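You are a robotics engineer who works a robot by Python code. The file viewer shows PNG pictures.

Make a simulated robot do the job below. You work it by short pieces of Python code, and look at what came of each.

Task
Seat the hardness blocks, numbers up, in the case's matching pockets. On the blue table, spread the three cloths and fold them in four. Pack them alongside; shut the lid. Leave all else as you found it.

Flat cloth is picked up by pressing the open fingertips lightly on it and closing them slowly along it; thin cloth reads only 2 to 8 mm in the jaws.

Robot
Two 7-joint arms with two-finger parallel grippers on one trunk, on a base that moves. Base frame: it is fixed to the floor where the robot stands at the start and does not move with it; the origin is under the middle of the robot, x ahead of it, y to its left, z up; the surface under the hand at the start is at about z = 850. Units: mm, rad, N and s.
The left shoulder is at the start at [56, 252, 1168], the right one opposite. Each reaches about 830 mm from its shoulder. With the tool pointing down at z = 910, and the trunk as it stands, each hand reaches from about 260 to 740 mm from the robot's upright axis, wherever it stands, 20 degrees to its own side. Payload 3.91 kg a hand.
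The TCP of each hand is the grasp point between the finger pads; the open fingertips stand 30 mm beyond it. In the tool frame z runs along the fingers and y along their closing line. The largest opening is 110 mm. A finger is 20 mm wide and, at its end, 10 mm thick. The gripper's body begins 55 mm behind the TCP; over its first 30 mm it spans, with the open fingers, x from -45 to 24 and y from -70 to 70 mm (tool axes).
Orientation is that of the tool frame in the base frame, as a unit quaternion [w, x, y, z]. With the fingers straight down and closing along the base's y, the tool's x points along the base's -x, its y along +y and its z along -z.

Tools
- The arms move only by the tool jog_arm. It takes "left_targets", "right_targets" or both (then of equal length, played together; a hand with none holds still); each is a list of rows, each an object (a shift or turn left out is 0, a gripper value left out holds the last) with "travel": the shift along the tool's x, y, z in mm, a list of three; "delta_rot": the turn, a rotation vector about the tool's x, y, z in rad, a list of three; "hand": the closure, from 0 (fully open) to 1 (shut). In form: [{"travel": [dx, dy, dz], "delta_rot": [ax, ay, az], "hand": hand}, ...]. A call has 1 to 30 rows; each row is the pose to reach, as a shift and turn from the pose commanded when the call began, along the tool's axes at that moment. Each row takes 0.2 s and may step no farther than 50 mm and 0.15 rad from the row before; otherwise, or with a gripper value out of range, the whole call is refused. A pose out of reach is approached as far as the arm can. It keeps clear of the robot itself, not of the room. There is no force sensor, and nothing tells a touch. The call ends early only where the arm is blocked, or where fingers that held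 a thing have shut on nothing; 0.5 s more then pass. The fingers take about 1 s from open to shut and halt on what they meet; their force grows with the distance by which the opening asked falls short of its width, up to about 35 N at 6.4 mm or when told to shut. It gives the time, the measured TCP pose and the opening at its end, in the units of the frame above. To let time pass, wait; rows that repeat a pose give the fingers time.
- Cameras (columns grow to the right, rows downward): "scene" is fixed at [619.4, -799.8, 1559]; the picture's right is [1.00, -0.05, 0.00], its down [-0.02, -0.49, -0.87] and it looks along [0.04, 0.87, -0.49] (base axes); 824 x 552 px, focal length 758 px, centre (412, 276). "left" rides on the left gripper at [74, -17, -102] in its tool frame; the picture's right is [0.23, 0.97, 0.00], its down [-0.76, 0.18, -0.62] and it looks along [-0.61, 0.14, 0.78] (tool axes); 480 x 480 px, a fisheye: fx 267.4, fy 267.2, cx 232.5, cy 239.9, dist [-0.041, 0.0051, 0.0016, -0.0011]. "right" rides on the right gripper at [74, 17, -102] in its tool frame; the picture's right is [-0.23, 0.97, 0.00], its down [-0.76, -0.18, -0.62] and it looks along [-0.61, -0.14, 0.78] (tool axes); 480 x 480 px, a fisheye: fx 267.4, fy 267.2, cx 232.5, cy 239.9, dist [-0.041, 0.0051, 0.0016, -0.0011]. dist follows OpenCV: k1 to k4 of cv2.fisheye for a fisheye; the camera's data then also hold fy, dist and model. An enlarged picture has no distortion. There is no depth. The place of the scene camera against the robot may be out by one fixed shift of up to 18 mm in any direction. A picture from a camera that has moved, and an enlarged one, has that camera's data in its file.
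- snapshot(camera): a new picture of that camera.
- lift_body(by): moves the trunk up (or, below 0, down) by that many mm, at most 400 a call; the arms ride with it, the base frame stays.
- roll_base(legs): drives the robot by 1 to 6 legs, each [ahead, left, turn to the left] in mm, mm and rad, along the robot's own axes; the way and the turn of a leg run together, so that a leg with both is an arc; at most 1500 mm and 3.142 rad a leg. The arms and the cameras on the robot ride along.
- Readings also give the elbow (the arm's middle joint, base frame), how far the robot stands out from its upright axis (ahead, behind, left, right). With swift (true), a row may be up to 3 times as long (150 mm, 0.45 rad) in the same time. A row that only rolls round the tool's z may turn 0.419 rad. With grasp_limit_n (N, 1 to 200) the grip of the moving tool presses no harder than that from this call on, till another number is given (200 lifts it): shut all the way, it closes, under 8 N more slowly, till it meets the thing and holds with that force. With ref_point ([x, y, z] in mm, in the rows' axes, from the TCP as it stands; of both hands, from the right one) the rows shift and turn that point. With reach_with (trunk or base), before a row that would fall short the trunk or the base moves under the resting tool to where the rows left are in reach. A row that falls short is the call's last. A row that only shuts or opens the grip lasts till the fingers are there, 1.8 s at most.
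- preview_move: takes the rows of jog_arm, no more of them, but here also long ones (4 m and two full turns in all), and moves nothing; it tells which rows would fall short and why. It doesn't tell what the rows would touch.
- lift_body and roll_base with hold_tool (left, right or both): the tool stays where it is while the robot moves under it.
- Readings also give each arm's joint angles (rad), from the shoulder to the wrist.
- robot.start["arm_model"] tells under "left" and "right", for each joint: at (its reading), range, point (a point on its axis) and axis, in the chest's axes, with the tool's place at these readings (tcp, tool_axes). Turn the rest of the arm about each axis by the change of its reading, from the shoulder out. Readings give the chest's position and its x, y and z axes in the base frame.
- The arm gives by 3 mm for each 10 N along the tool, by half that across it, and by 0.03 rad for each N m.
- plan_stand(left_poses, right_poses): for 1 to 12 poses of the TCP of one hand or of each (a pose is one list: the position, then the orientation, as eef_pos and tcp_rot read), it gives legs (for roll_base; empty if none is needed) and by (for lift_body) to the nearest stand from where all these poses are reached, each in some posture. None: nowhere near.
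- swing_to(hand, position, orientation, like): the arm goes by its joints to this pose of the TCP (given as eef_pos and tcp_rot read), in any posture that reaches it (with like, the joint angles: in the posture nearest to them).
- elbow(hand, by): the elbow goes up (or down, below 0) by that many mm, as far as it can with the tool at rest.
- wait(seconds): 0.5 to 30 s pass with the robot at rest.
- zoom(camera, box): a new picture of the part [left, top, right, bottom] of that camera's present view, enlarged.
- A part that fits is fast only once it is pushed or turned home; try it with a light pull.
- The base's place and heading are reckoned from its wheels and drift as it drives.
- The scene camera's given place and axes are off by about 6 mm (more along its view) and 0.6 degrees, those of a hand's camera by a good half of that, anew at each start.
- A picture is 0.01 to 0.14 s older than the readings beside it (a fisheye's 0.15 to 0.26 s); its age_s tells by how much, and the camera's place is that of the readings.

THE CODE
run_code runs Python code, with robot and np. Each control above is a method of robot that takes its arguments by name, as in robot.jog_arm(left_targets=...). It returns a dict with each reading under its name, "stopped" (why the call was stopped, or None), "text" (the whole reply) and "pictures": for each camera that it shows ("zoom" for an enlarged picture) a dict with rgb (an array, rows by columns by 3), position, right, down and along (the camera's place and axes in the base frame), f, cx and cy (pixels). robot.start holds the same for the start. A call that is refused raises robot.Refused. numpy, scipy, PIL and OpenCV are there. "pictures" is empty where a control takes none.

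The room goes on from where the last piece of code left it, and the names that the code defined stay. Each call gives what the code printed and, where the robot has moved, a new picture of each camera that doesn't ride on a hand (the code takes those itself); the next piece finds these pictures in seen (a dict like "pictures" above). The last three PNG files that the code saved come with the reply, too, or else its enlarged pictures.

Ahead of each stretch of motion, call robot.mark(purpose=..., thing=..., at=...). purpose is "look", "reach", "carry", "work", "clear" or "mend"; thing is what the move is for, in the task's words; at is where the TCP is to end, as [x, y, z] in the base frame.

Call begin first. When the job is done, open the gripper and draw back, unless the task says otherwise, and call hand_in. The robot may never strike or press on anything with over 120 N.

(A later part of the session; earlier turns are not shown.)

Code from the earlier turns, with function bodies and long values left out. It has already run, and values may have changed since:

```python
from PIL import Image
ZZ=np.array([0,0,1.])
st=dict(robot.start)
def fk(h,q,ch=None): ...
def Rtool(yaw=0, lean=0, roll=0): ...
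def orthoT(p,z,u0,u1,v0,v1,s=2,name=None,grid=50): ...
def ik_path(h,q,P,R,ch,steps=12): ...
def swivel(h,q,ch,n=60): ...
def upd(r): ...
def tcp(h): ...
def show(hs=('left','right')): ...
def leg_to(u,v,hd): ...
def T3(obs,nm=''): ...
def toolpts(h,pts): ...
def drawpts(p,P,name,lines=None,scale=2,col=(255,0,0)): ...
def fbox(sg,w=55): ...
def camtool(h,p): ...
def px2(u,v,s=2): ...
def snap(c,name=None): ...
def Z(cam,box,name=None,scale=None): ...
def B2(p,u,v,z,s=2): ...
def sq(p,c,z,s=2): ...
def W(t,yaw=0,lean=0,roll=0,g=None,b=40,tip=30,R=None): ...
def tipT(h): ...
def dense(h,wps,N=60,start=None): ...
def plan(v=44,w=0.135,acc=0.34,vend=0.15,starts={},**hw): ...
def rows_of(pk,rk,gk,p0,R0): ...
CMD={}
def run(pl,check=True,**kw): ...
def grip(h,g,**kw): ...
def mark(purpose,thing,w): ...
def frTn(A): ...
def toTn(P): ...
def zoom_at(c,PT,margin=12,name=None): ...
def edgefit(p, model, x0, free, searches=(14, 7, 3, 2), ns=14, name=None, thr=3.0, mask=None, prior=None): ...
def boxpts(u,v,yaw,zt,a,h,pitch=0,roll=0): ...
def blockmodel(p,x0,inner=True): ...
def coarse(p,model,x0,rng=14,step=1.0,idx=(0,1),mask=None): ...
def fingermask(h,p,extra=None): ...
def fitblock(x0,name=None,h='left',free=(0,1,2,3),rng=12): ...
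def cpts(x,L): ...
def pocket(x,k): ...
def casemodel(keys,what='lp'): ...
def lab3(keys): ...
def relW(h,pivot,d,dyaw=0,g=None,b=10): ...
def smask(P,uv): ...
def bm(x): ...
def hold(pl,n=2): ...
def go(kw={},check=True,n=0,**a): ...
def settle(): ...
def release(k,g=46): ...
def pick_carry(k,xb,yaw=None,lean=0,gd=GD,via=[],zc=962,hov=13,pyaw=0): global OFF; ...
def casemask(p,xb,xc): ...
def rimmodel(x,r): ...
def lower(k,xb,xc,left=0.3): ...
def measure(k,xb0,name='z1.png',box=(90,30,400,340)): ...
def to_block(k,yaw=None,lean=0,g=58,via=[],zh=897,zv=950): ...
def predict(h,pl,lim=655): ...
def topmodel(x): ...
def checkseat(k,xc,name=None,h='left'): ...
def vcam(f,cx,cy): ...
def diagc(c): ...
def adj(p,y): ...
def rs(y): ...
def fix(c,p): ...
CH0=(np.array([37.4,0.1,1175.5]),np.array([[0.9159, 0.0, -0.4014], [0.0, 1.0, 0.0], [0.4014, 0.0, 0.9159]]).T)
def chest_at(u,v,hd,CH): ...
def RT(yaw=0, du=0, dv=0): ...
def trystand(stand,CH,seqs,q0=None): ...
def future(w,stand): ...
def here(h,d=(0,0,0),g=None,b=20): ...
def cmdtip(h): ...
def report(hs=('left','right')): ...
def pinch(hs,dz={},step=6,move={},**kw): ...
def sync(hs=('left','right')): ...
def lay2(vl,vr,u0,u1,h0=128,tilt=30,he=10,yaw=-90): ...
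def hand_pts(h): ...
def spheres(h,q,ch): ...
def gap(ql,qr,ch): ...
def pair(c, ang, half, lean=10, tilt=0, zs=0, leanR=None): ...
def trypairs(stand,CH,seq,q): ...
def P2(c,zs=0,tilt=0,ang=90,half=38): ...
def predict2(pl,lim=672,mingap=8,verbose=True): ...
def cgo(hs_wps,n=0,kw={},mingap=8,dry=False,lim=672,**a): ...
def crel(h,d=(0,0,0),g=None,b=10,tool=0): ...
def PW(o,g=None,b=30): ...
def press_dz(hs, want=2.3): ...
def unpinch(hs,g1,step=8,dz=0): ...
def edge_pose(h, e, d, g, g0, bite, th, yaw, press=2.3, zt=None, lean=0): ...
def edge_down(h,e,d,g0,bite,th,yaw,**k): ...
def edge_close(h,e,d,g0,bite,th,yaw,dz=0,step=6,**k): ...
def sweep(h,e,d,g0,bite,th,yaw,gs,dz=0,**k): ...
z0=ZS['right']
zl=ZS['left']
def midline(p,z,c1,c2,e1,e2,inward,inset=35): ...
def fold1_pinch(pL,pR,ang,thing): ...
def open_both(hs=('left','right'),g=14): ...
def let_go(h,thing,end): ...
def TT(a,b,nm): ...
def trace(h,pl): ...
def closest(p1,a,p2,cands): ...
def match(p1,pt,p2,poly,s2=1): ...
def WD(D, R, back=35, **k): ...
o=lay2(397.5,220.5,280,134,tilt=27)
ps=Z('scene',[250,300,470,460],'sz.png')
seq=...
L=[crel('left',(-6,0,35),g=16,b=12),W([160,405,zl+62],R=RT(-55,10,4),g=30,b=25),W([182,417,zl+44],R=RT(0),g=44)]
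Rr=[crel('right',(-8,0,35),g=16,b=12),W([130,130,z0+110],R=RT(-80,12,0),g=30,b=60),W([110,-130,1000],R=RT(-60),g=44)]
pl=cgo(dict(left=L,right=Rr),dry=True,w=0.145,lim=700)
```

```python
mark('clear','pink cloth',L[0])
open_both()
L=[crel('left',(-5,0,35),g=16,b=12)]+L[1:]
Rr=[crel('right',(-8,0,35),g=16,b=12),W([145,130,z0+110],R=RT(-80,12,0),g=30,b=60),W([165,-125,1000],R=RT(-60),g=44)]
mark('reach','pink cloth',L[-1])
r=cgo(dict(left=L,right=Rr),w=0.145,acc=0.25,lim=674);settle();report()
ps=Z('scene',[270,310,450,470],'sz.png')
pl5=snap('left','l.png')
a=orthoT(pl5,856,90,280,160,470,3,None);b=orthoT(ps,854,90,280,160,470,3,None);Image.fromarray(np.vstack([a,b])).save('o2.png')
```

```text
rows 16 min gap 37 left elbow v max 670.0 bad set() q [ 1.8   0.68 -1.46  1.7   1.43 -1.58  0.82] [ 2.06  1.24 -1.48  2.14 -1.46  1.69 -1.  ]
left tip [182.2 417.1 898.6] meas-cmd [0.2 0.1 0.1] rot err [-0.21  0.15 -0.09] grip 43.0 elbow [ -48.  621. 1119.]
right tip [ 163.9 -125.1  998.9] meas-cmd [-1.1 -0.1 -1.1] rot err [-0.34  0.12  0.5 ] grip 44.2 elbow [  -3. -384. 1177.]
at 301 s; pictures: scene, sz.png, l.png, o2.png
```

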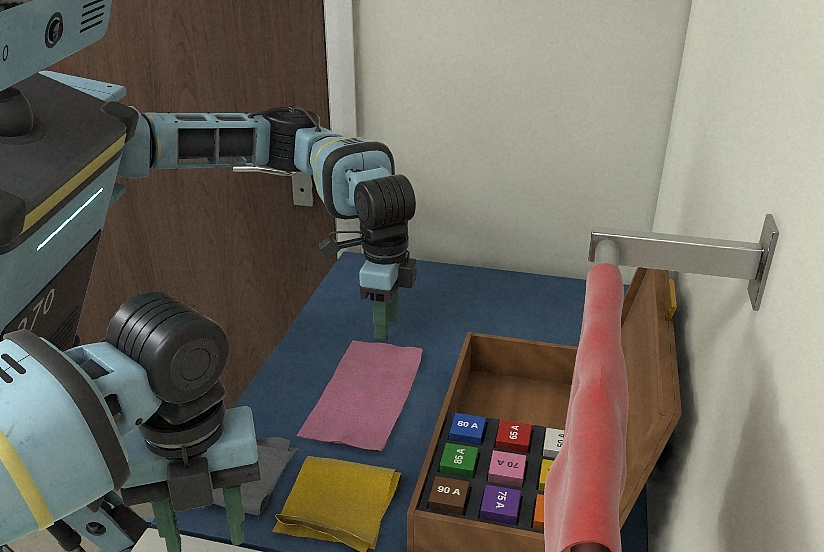

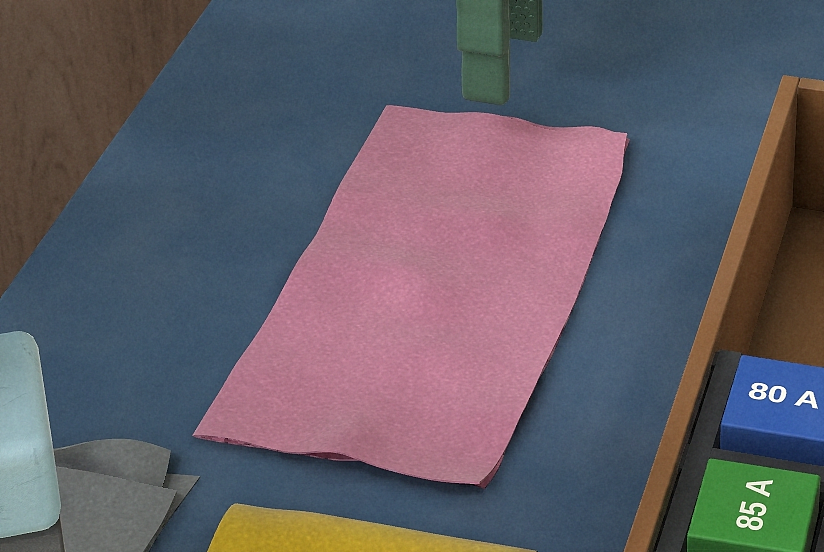

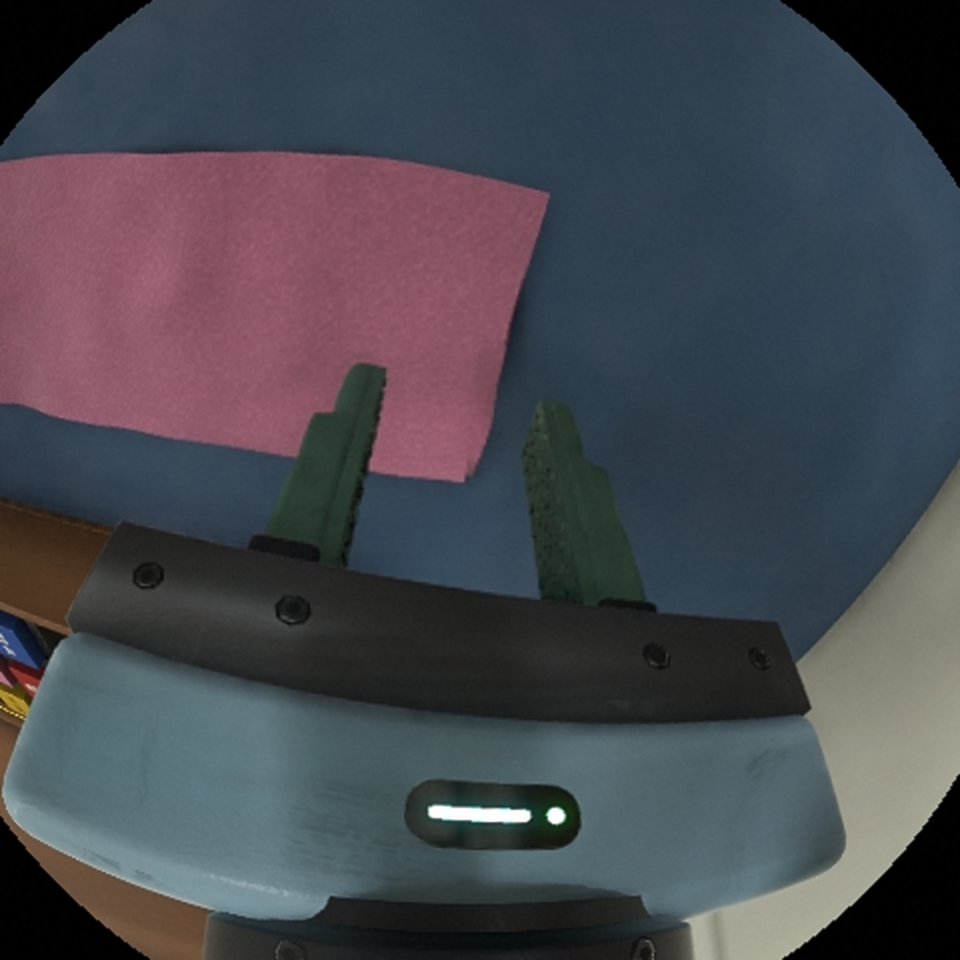

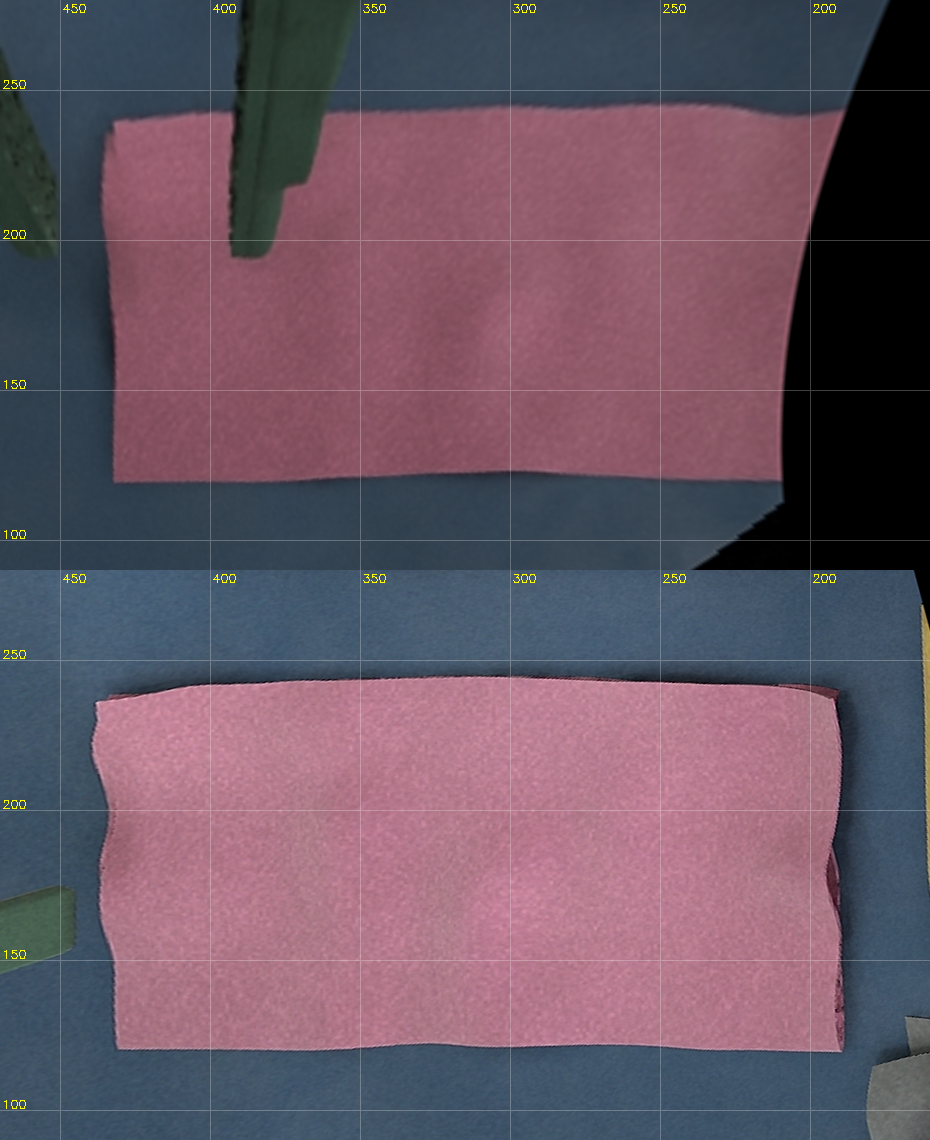

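```python
h='left';e=np.array([180.5,432.]);d=(0,-1);EA=(h,e,d,44,37,0.8,0)
w=edge_pose(h,e,d,44,44,37,0.8,0,press=4.5)
mark('reach','pink cloth',w)
r=cgo({h:[dict(w,p=w['p']+12*ZZ,b=5),w]},v=20,vend=0.08,acc=0.25,n=1);report([h])
dz=press_dz([h],4.7)[h];print(dz)
mark('work','pink cloth',edge_pose(h,e,d,4,44,37,0.8,0))
r=sweep(*EA,gs=[40,36,32,28,24,20,20],press=4.5,dz=dz)
pz5=Z('left',[150,110,330,290],'lz.png');ps=Z('scene',[340,300,440,380],'sz.png')
```

```text
rows 6 min gap 394 left elbow v max 622.0 bad set() q [ 1.72  0.68 -1.49  1.67  1.37 -1.49  0.8 ] [ 2.03  1.25 -1.45  2.15 -1.47  1.69 -0.99]
left tip [181.1 417.1 854.5] meas-cmd [0.6 0.1 5.2] rot err [ 0.2  -0.19  0.02] grip 42.7 elbow [ -53.  622. 1101.]
0.4572589401947651
left tip [181.3 406.2 854.4] meas-cmd [0.8 1.2 4.7] rot err [-0.06 -0.05 -0.2 ] grip 19.2 elbow [ -49.  617. 1099.]
at 304 s; pictures: scene, lz.png, sz.png
```

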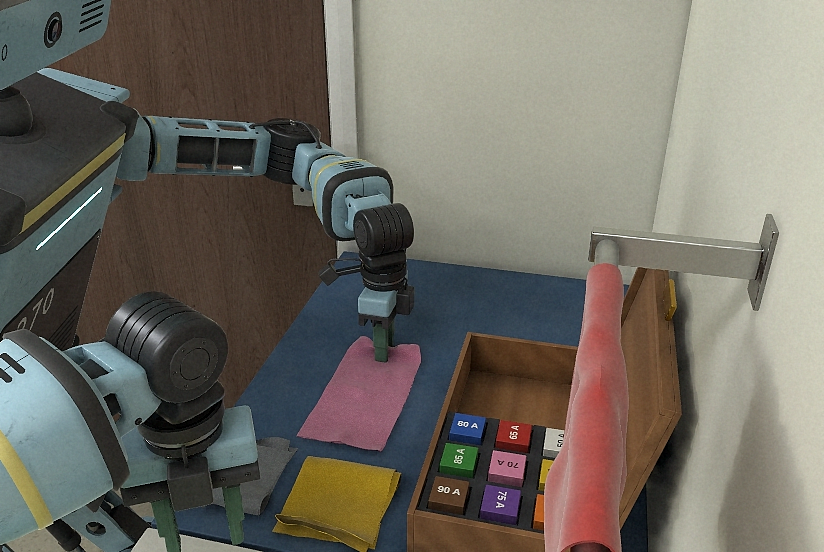

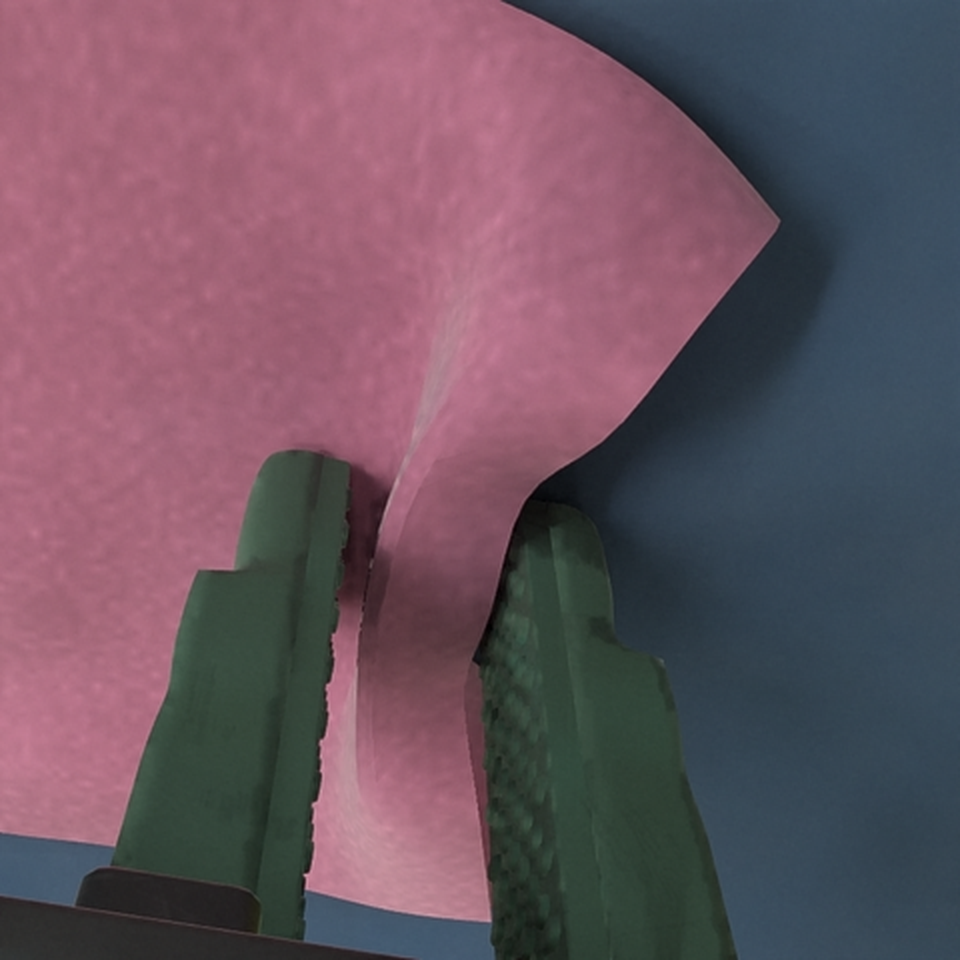

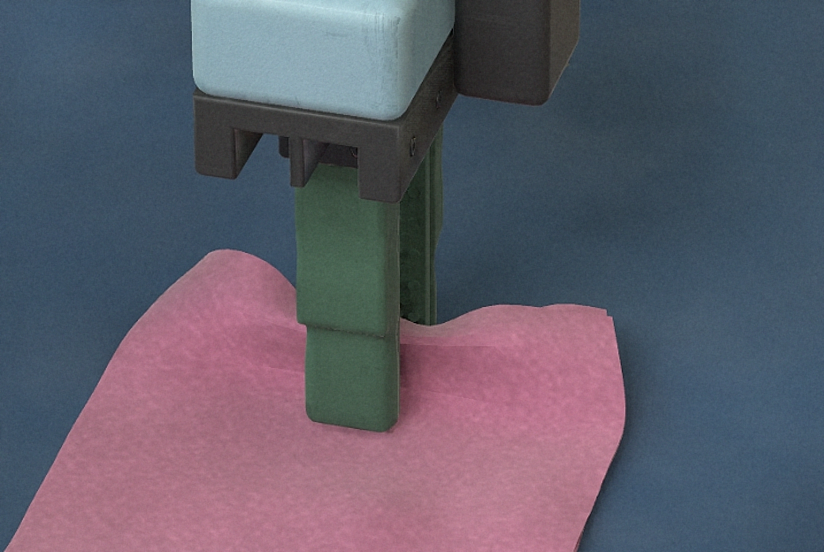

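```python
r=sweep(*EA,gs=[13,0,0],press=4,dz=dz)
u_=181
def arc(tilt):
    return [W([u_,396,zl+9],R=RT(0),b=6),W([u_,366,zl+58],R=RT(0,0,4),b=25),W([u_,310,zl+84],R=RT(0,0,12),b=30),W([u_,256,zl+58],R=RT(0,0,tilt*0.75),b=25),W([u_,219,zl+15],R=RT(0,0,tilt))]
for t in (32,26):
    pl=cgo({h:arc(t)},v=26,dry=True);print(robot.preview_move(left_targets=rows_of(*pl['left']))['text'])
trace('left',pl)
```

```text
left tip [181.3 399.8 854.8] meas-cmd [0.8 2.8 4.8] rot err [-0.19 -0.14 -0.09] grip 11.3 elbow [ -46.  613. 1098.]
rows 13 min gap 101 left elbow v max 610.0 bad set() q [ 1.84 -0.14 -1.75  1.23  1.29 -1.9   1.19] [ 2.03  1.25 -1.45  2.15 -1.47  1.69 -1.  ]
every row is in reach
rows 13 min gap 114 left elbow v max 610.0 bad set() q [ 1.84 -0.07 -1.7   1.31  1.3  -1.85  1.2 ] [ 2.03  1.25 -1.45  2.15 -1.47  1.69 -1.  ]
every row is in reach
0 [181. 396. 860.] [ 1.74  0.63 -1.5   1.68  1.38 -1.51  0.85] [ -43.  610. 1101.] 0.0
1 [181. 389. 875.] [ 1.77  0.61 -1.5   1.69  1.38 -1.56  0.89] [ -36.  605. 1109.] 0.0
2 [181. 376. 895.] [ 1.81  0.57 -1.49  1.7   1.4  -1.61  0.93] [ -26.  596. 1118.] 0.0
3 [181. 360. 913.] [ 1.84  0.52 -1.49  1.7   1.41 -1.66  0.98] [ -14.  582. 1127.] 0.0
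4 [181. 341. 924.] [ 1.87  0.45 -1.5   1.68  1.41 -1.72  1.04] [   0.  562. 1135.] 0.0
5 [181. 319. 932.] [ 1.9   0.37 -1.52  1.65  1.41 -1.77  1.09] [  14.  538. 1141.] 0.0
6 [181. 297. 931.] [ 1.91  0.28 -1.54  1.61  1.4  -1.8   1.13] [  26.  511. 1143.] 0.0
7 [181. 276. 922.] [ 1.9   0.2  -1.57  1.56  1.38 -1.82  1.16] [  35.  484. 1141.] 0.0
8 [181. 256. 910.] [ 1.89  0.11 -1.61  1.49  1.36 -1.84  1.19] [  42.  457. 1136.] 0.0
9 [181. 241. 895.] [ 1.87  0.04 -1.64  1.43  1.33 -1.84  1.2 ] [  45.  433. 1129.] 0.0
10 [181. 230. 883.] [ 1.86 -0.01 -1.67  1.37  1.32 -1.84  1.2 ] [  46.  416. 1123.] 0.0
11 [181. 223. 874.] [ 1.85 -0.05 -1.69  1.33  1.31 -1.85  1.2 ] [  46.  403. 1119.] 0.0
12 [181. 219. 870.] [ 1.84 -0.07 -1.7   1.31  1.3  -1.85  1.2 ] [  46.  396. 1116.] 0.0
at 304 s; pictures: scene
```

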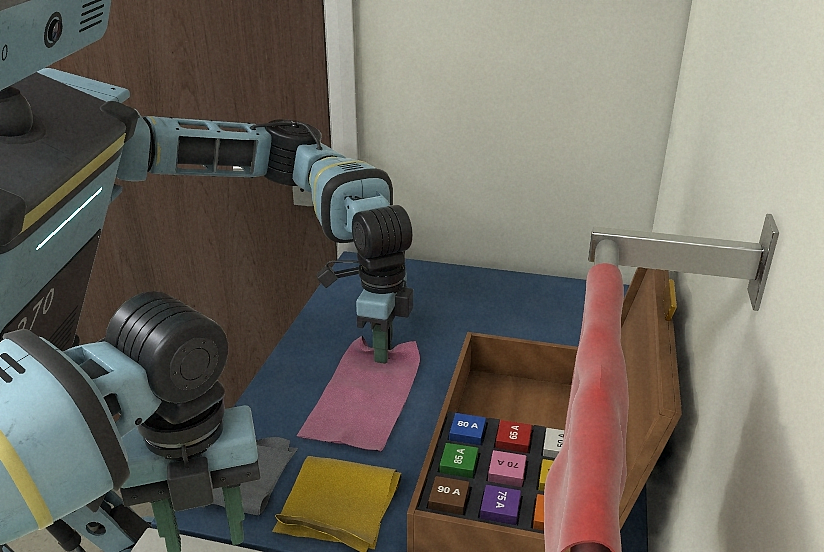

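```python
A=arc(32)
mark('work','pink cloth',A[-1])
r=cgo({h:[A[0]]},v=20,n=1);report([h])
g=st['left_grip_width']
if 3.5<g<10:
    r=cgo({h:A[1:]},v=24);settle();report([h])
ps=Z('scene',[270,330,450,480],'sz.png');pl5=snap('left','l.png')
b=orthoT(ps,854,90,280,160,400,3,'o2.png')
```

```text
rows 3 min gap 375 left elbow v max 611.0 bad set() q [ 1.75  0.63 -1.5   1.68  1.38 -1.53  0.86] [ 2.03  1.25 -1.45  2.15 -1.47  1.69 -1.  ]
left tip [180.8 395.5 863.2] meas-cmd [-0.2 -0.5 -0.3] rot err [ 0.05  0.34 -0.2 ] grip 11.4 elbow [ -40.  609. 1102.]
at 305 s; pictures: scene, sz.png, l.png, o2.png
```

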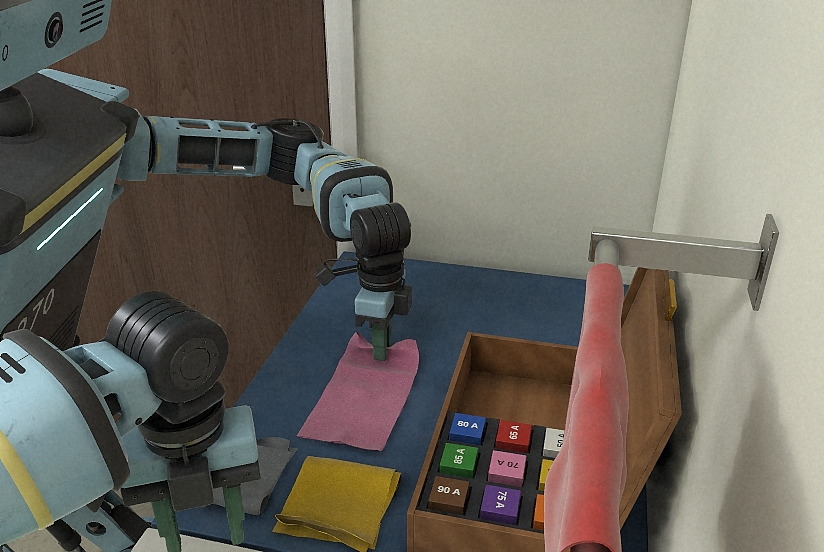

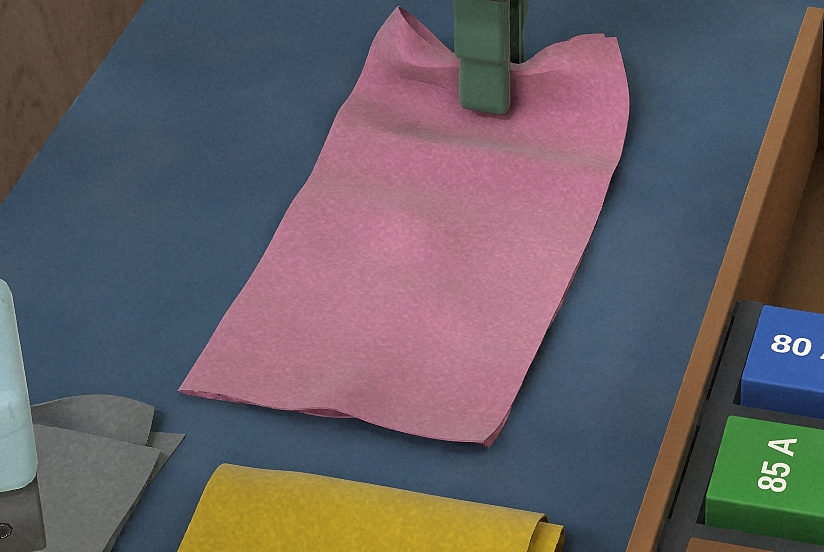

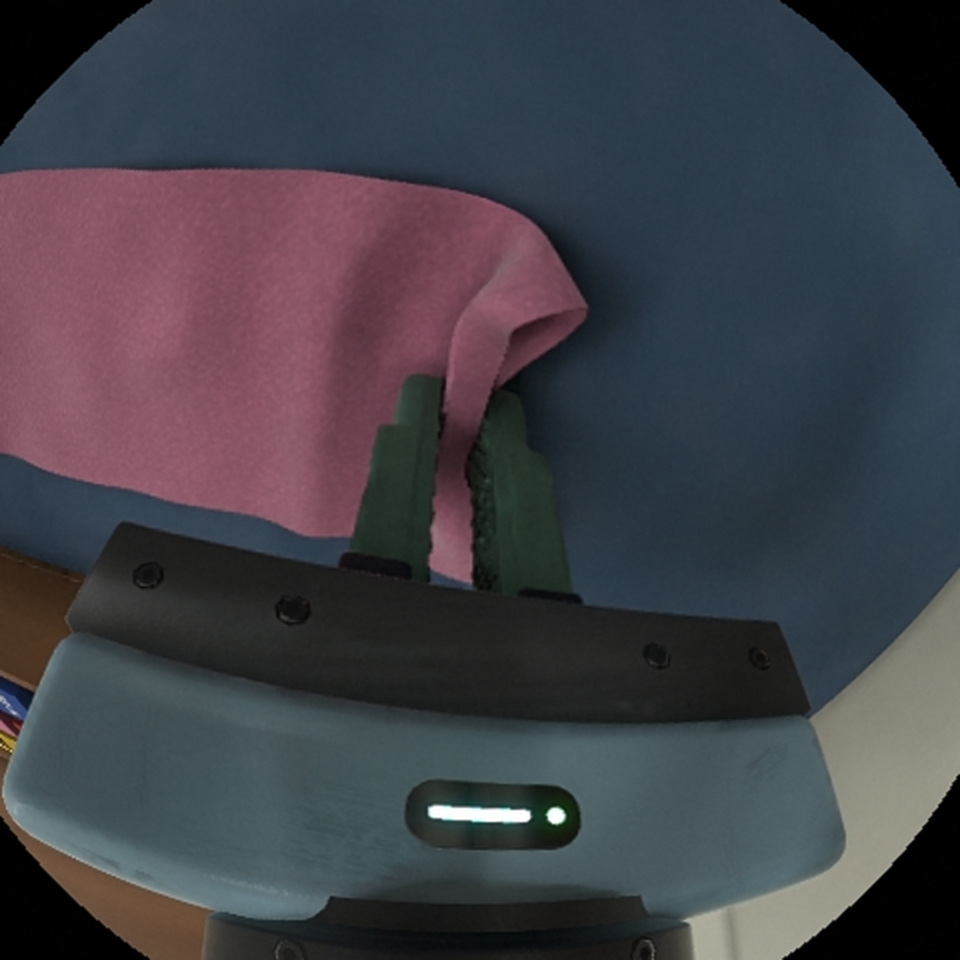

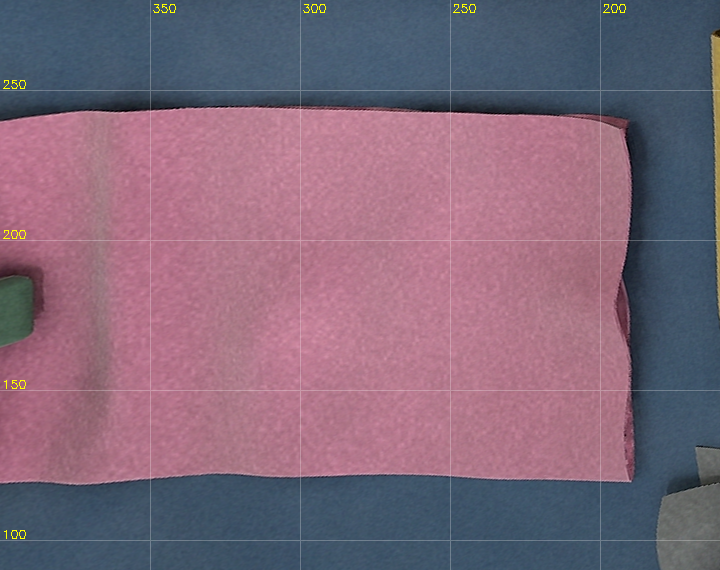

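```python
r=cgo({h:A[1:]},v=24);settle();report([h])
ps=Z('scene',[270,330,450,480],'sz.png');pl5=snap('left','l.png')
b=orthoT(ps,854,90,280,160,400,3,'o2.png')
```

```text
rows 13 min gap 101 left elbow v max 606.0 bad set() q [ 1.84 -0.14 -1.74  1.24  1.29 -1.9   1.2 ] [ 2.03  1.25 -1.45  2.15 -1.47  1.69 -1.  ]
left tip [181.1 219.2 869.3] meas-cmd [ 0.1  0.2 -0.2] rot err [-0.17 -0.07  0.22] grip 11.4 elbow [  50.  365. 1149.]
at 309 s; pictures: scene, sz.png, l.png, o2.png
```

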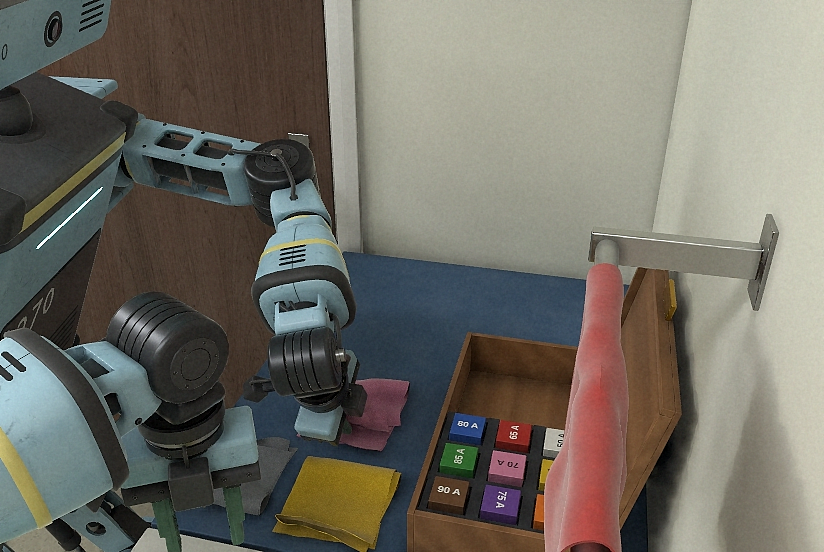

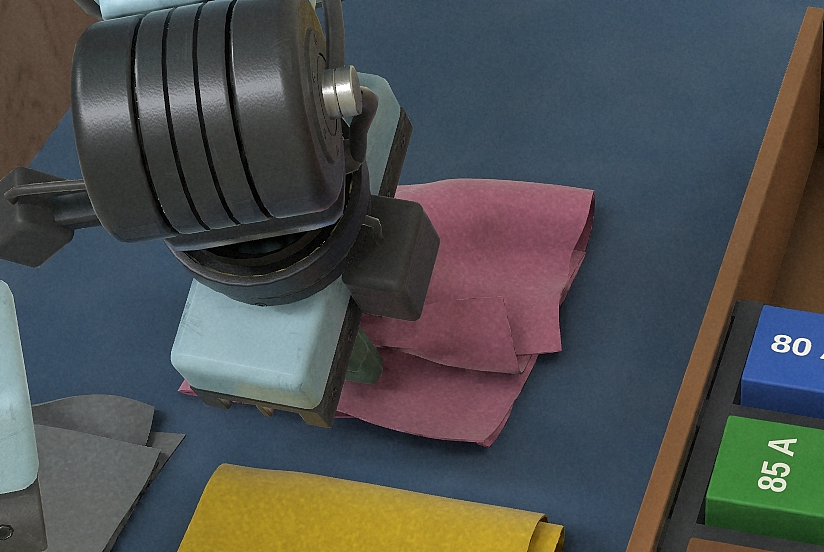

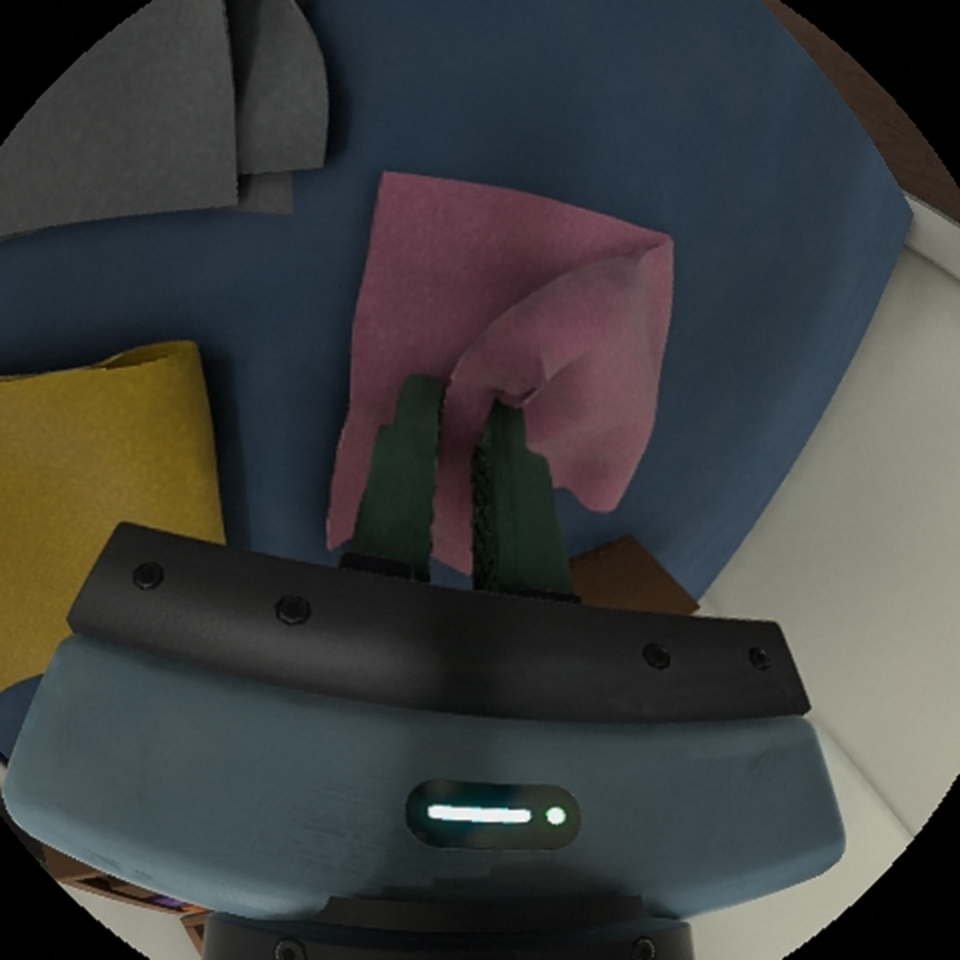

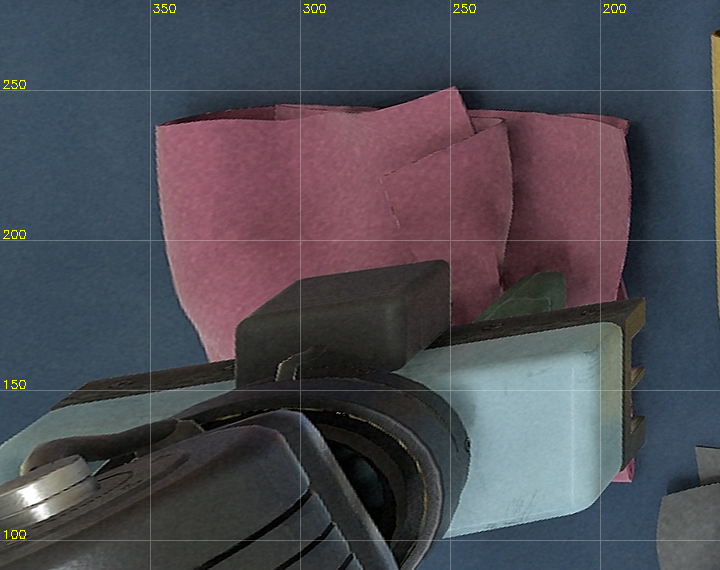

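```python
ps1=Z('scene',[335,370,425,455],'sz.png');pz6=Z('left',[170,80,350,260],'lz.png');pr6=snap('right','r.png')
```

```text
at 309 s; pictures: sz.png, lz.png, r.png
```

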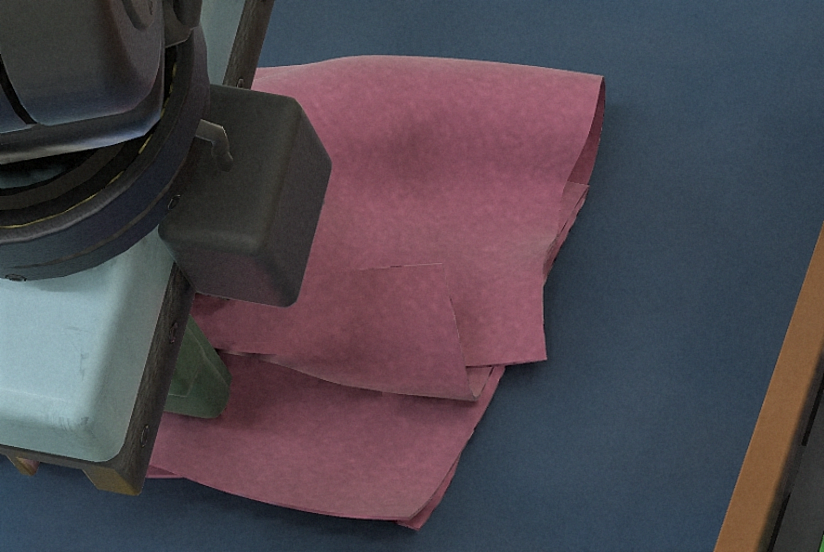

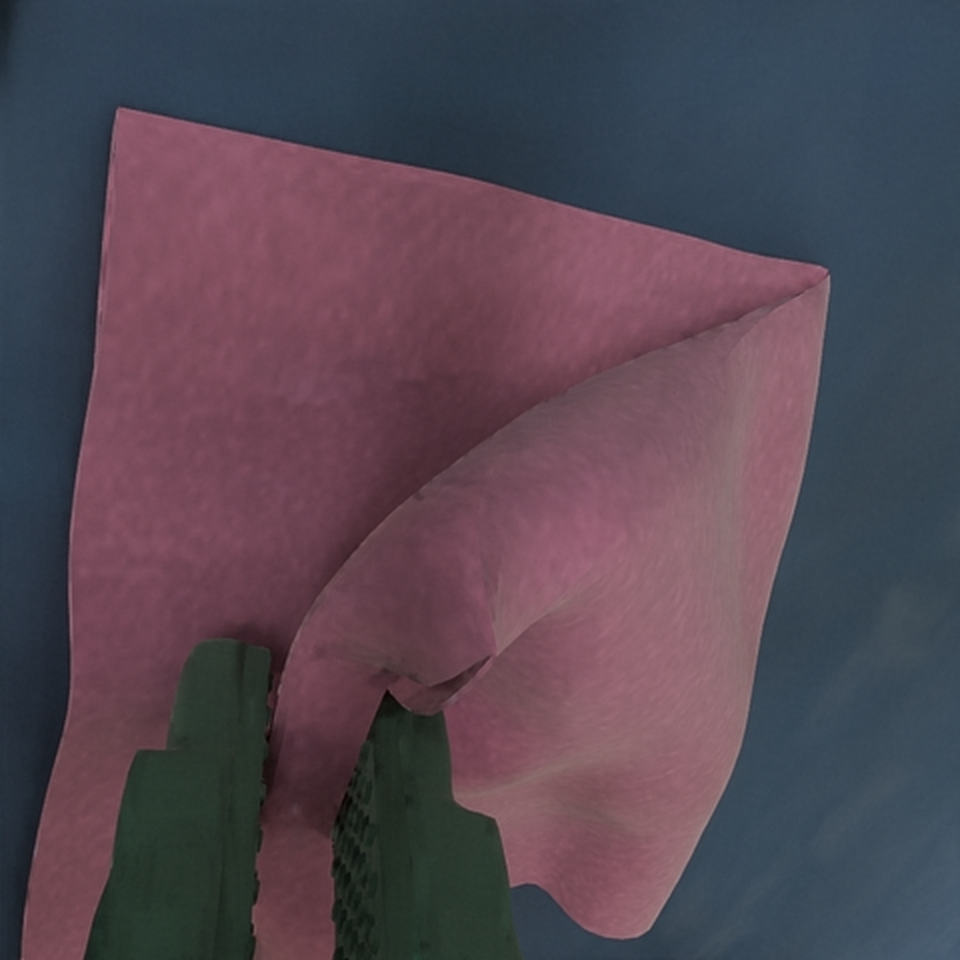

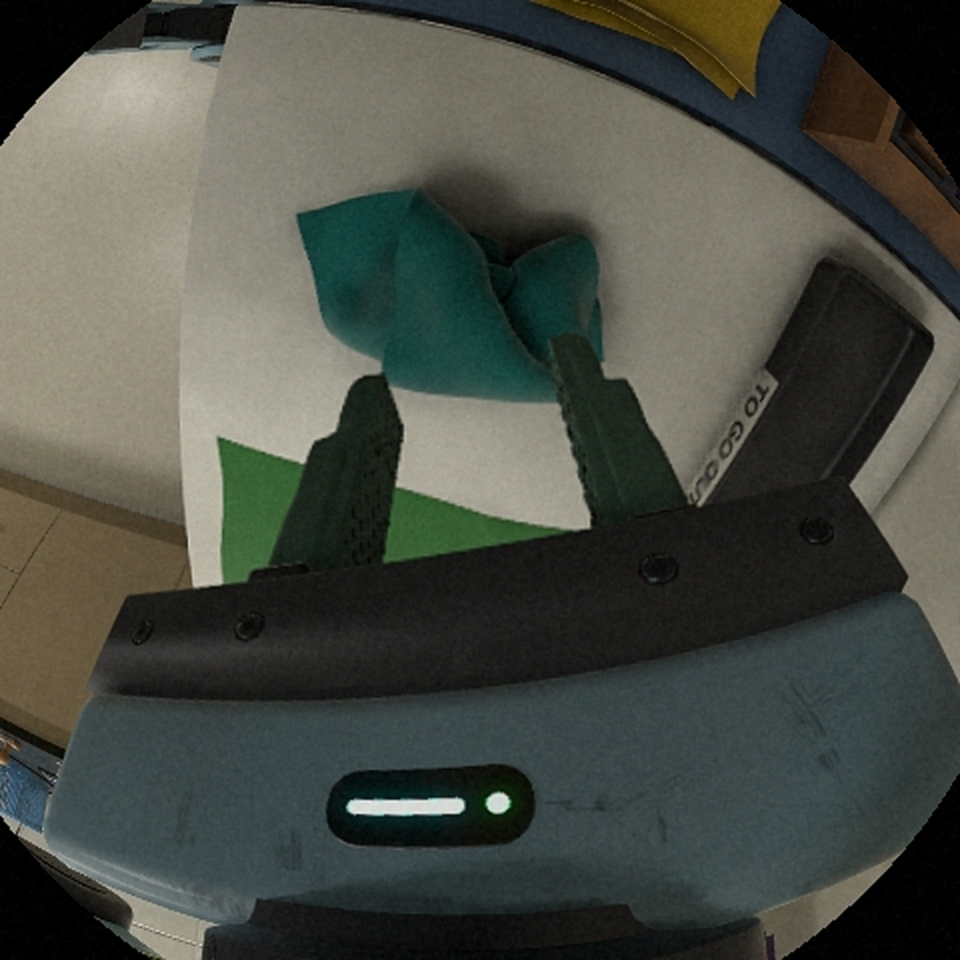

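```python
end=W([186,165,zl+50],R=RT(0),g=27)
r=let_go(h,'pink cloth',end)
mark('work','pink cloth',end)
B=[W([u_,198,zl+16],R=RT(0,0,17),g=27,b=8),W([u_,175,zl+12],R=RT(0,0,3),g=27,b=8),W([u_,158,zl+16],R=RT(0,0,0),g=27,b=8),W([186,165,zl+50],R=RT(0),g=27,b=15),W([195,235,zl+62],R=RT(0),g=27)]
# the yellow cloth's crease stands at v<=152, up to 20 mm high: keep the leading finger off it
B[2]=W([u_,176,zl+24],R=RT(0),g=27,b=6);B[1]=W([u_,178,zl+12],R=RT(0,0,2),g=27,b=4);B[3]=W([186,186,zl+52],R=RT(0),g=27,b=15)
r=cgo({h:B},v=20);settle();report([h])
ps=Z('scene',[280,350,440,480],'sz.png');pl5=snap('left','l.png')
b=orthoT(pl5,858,90,280,140,360,4,'o2.png')
```

```text
rows 11 min gap 102 left elbow v max 497.0 bad set() q [ 1.96  0.23 -1.64  1.53  1.55 -1.5   1.11] [ 2.06  1.25 -1.49  2.15 -1.47  1.68 -1.  ]
left tip [195.3 234.9 916. ] meas-cmd [ 0.3 -0.1 -0.5] rot err [0.15 0.21 0.14] grip 27.4 elbow [  34.  497. 1156.]
at 313 s; pictures: scene, sz.png, l.png, o2.png
```

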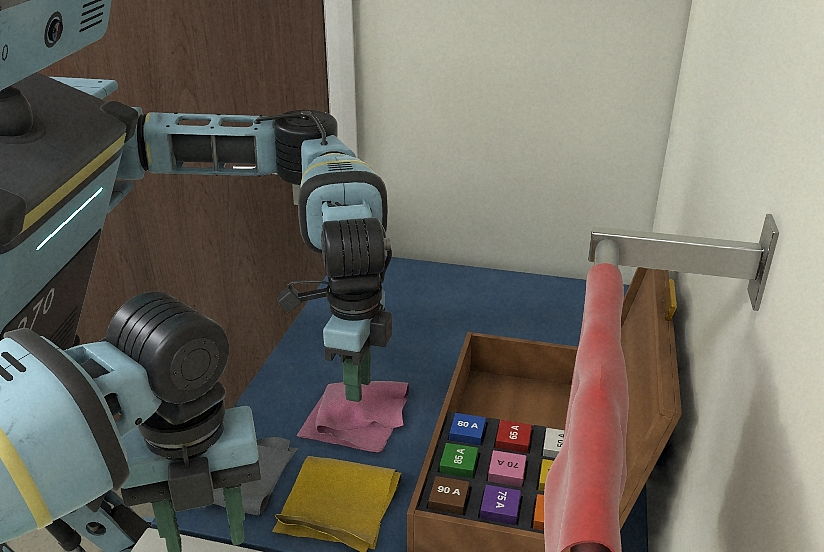

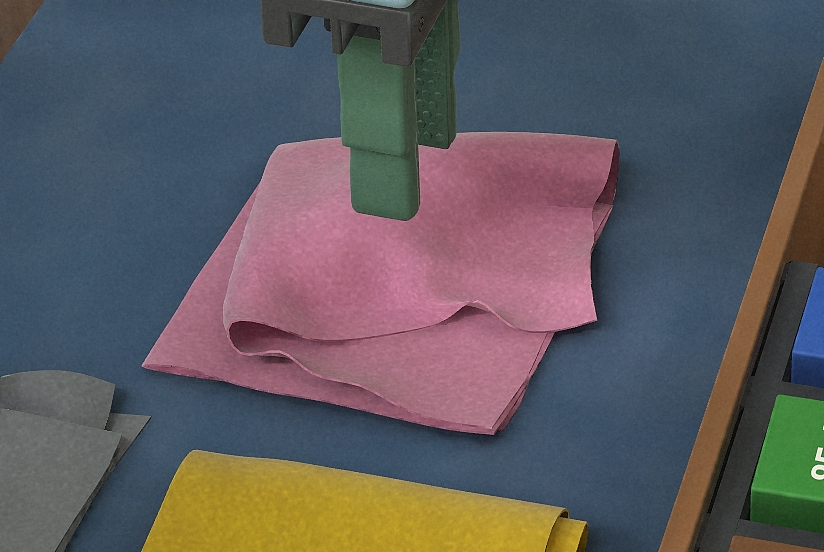

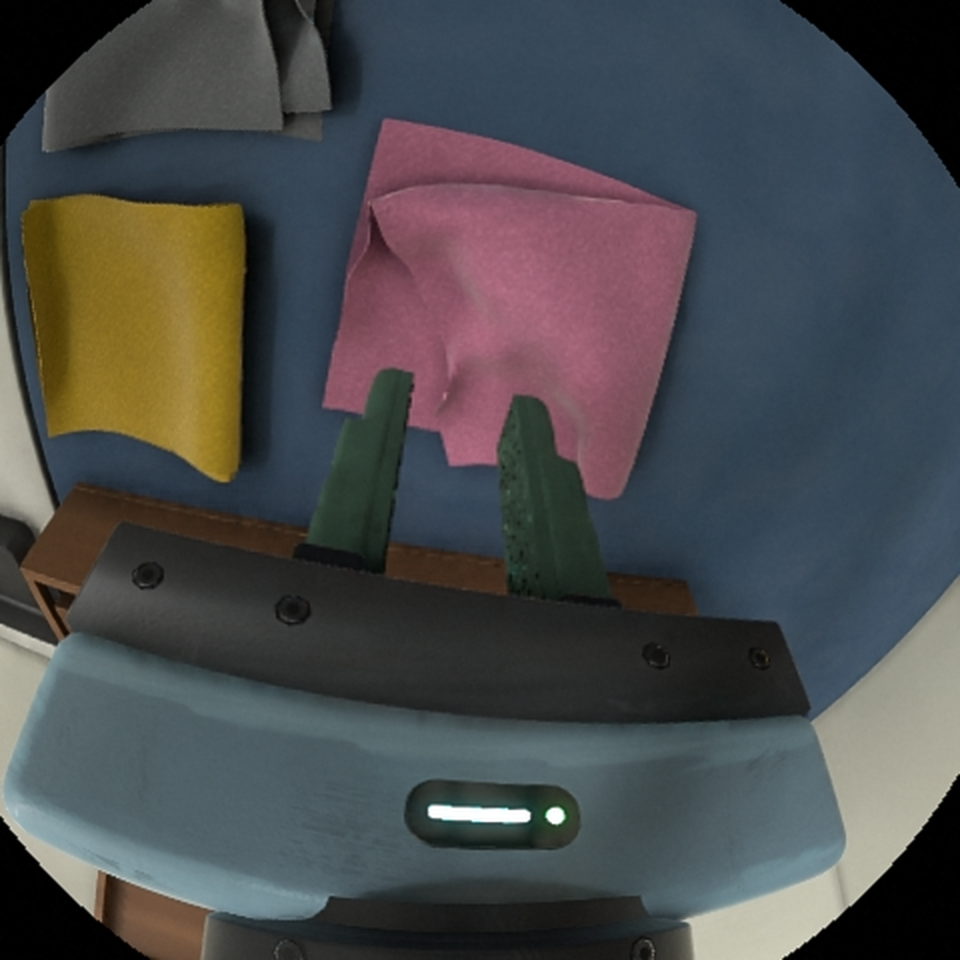

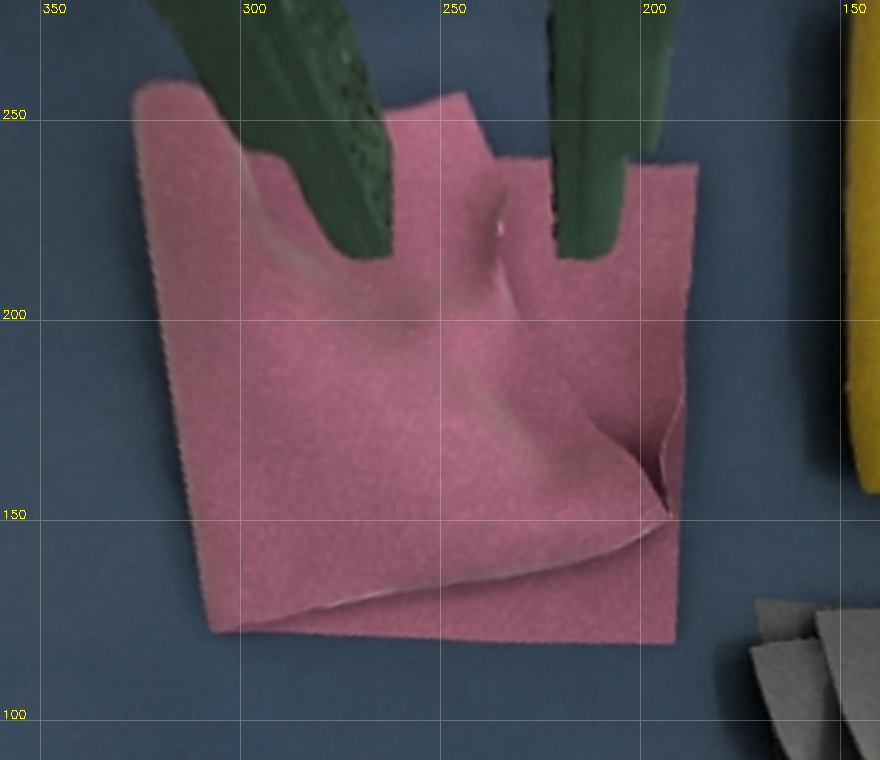

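```python
pz7=Z('left',[150,50,360,260],'lz.png')
hemL=[(370,205),(380,240),(408,265),(425,300),(445,340),(450,370),(443,400),(440,425),(449,465)]
for pt in [(224,335),(240,320),(280,330),(320,340),(400,332),(440,320),(472,301),(505,320),(535,330),(597,320)]:
    b=match(ps,pt,pl5,hemL,2);print(pt,b[0],b[1].round(1),b[2].round())
for nm,a,b in [('near corner',(385,120),(142,367)),('far corner',(324,408),(492,434)),('F',(449,465),(597,320))]:
    T3([(pl5,*px2(*a,2)),(ps,*b)],nm)
```

```text
(224, 335) 1.4 [148.5 194.1 870. ] [370. 205.]
(240, 320) 0.1 [151.8 196.7 874.4] [372. 214.]
(280, 330) 0.1 [163.  201.8 868.5] [384. 244.]
(320, 340) 0.2 [172.8 211.2 858.6] [409. 267.]
(400, 332) 0.1 [195.1 226.3 854.5] [438. 326.]
(440, 320) 0.0 [206.8 232.9 856.7] [448. 358.]
(472, 301) 0.1 [217.4 234.2 865.9] [445. 392.]
(505, 320) 0.1 [228.3 235.1 859.7] [442. 409.]
(535, 330) 0.0 [238.2 236.2 856.8] [440. 425.]
(597, 320) 0.1 [256.8 244.2 858.4] [449. 465.]
near corner [119.6 191.1 852.3] [0.5 0.5]
far corner [239.3 186.  857.1] [0.8 0.8]
F [256.8 244.2 858.4] [0.1 0.1]
at 313 s; pictures: lz.png
```

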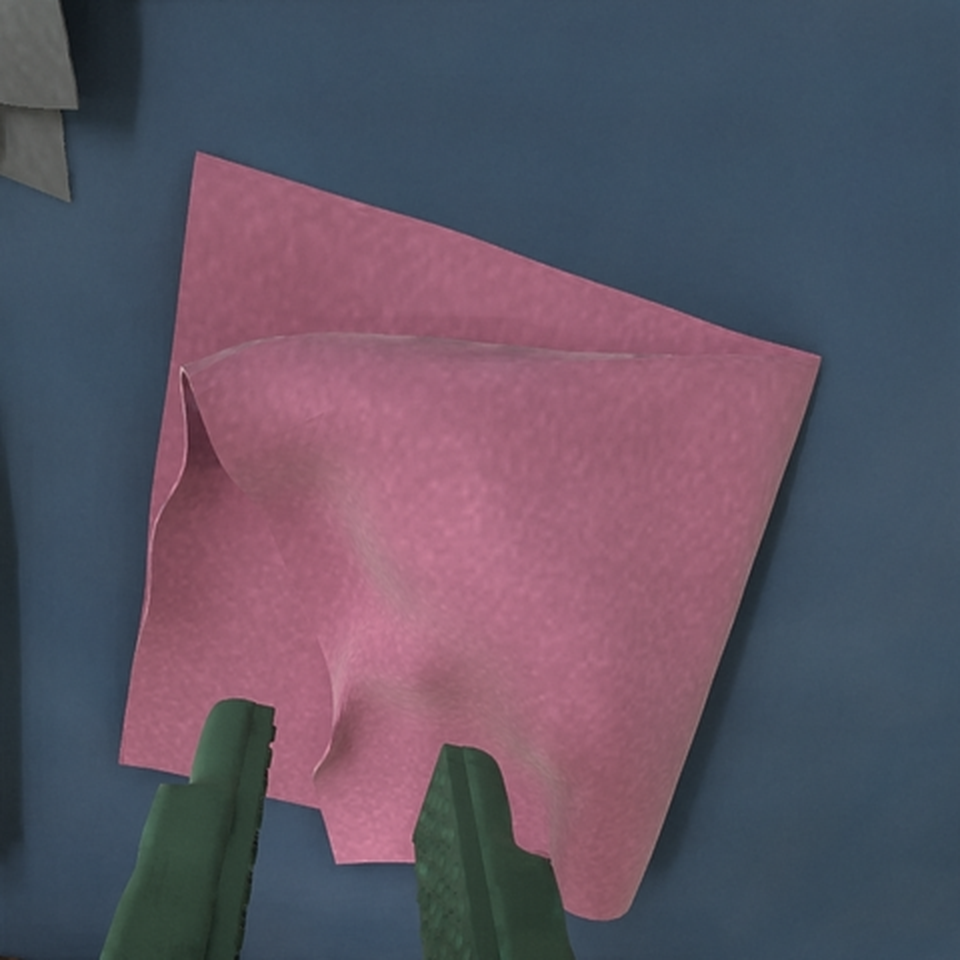

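```python
zc=zl+3.0
w=W([201.5,238.5,zc-2.4],R=RT(-69.6),g=57)
mark('mend','pink cloth',w)
r=cgo({h:[W([201,238.5,zc+26],R=RT(-69.6),g=57,b=12),w]},v=22,w=0.145,vend=0.08,acc=0.25,n=1);report([h])
dz=press_dz([h],2.4)[h];print(dz)
n=8;ts=np.linspace(0,1,n+1)[1:];ts=0.5*ts+0.5*(3*ts**2-2*ts**3)
ws=[W([201.5+(183-201.5)*t,238.5+(202.5-238.5)*t,zc-2.4+dz],R=RT(-69.6-20.4*t)) for t in ts]
gs=np.array([57,57,57,61,61,61,61,61.])
mark('mend','pink cloth',ws[-1])
r=run({h:(np.array([x['p'] for x in ws]),np.array([x['R'] for x in ws]),gs,*CMD[h])},check=False)
if r.get('stopped'):sync()
settle();report([h])
ps=Z('scene',[280,350,440,480],'sz.png');pl5=snap('left','l.png')
b=orthoT(pl5,858,90,280,140,360,4,'o2.png')
```

```text
rows 14 min gap 215 left elbow v max 497.0 bad set() q [ 1.87  0.22 -1.7   1.47  1.48 -1.41 -0.14] [ 2.06  1.25 -1.49  2.15 -1.47  1.68 -1.  ]
left tip [201.5 238.3 856.5] meas-cmd [-0.  -0.2  1.4] rot err [-0.24 -0.09 -0.  ] grip 56.4 elbow [  33.  491. 1131.]
-0.9997001753974017
left tip [184.2 203.2 856.6] meas-cmd [1.2 0.7 2.5] rot err [-0.23  0.12 -0.07] grip 61.3 elbow [  38.  470. 1129.]
at 319 s; pictures: scene, sz.png, l.png, o2.png
```

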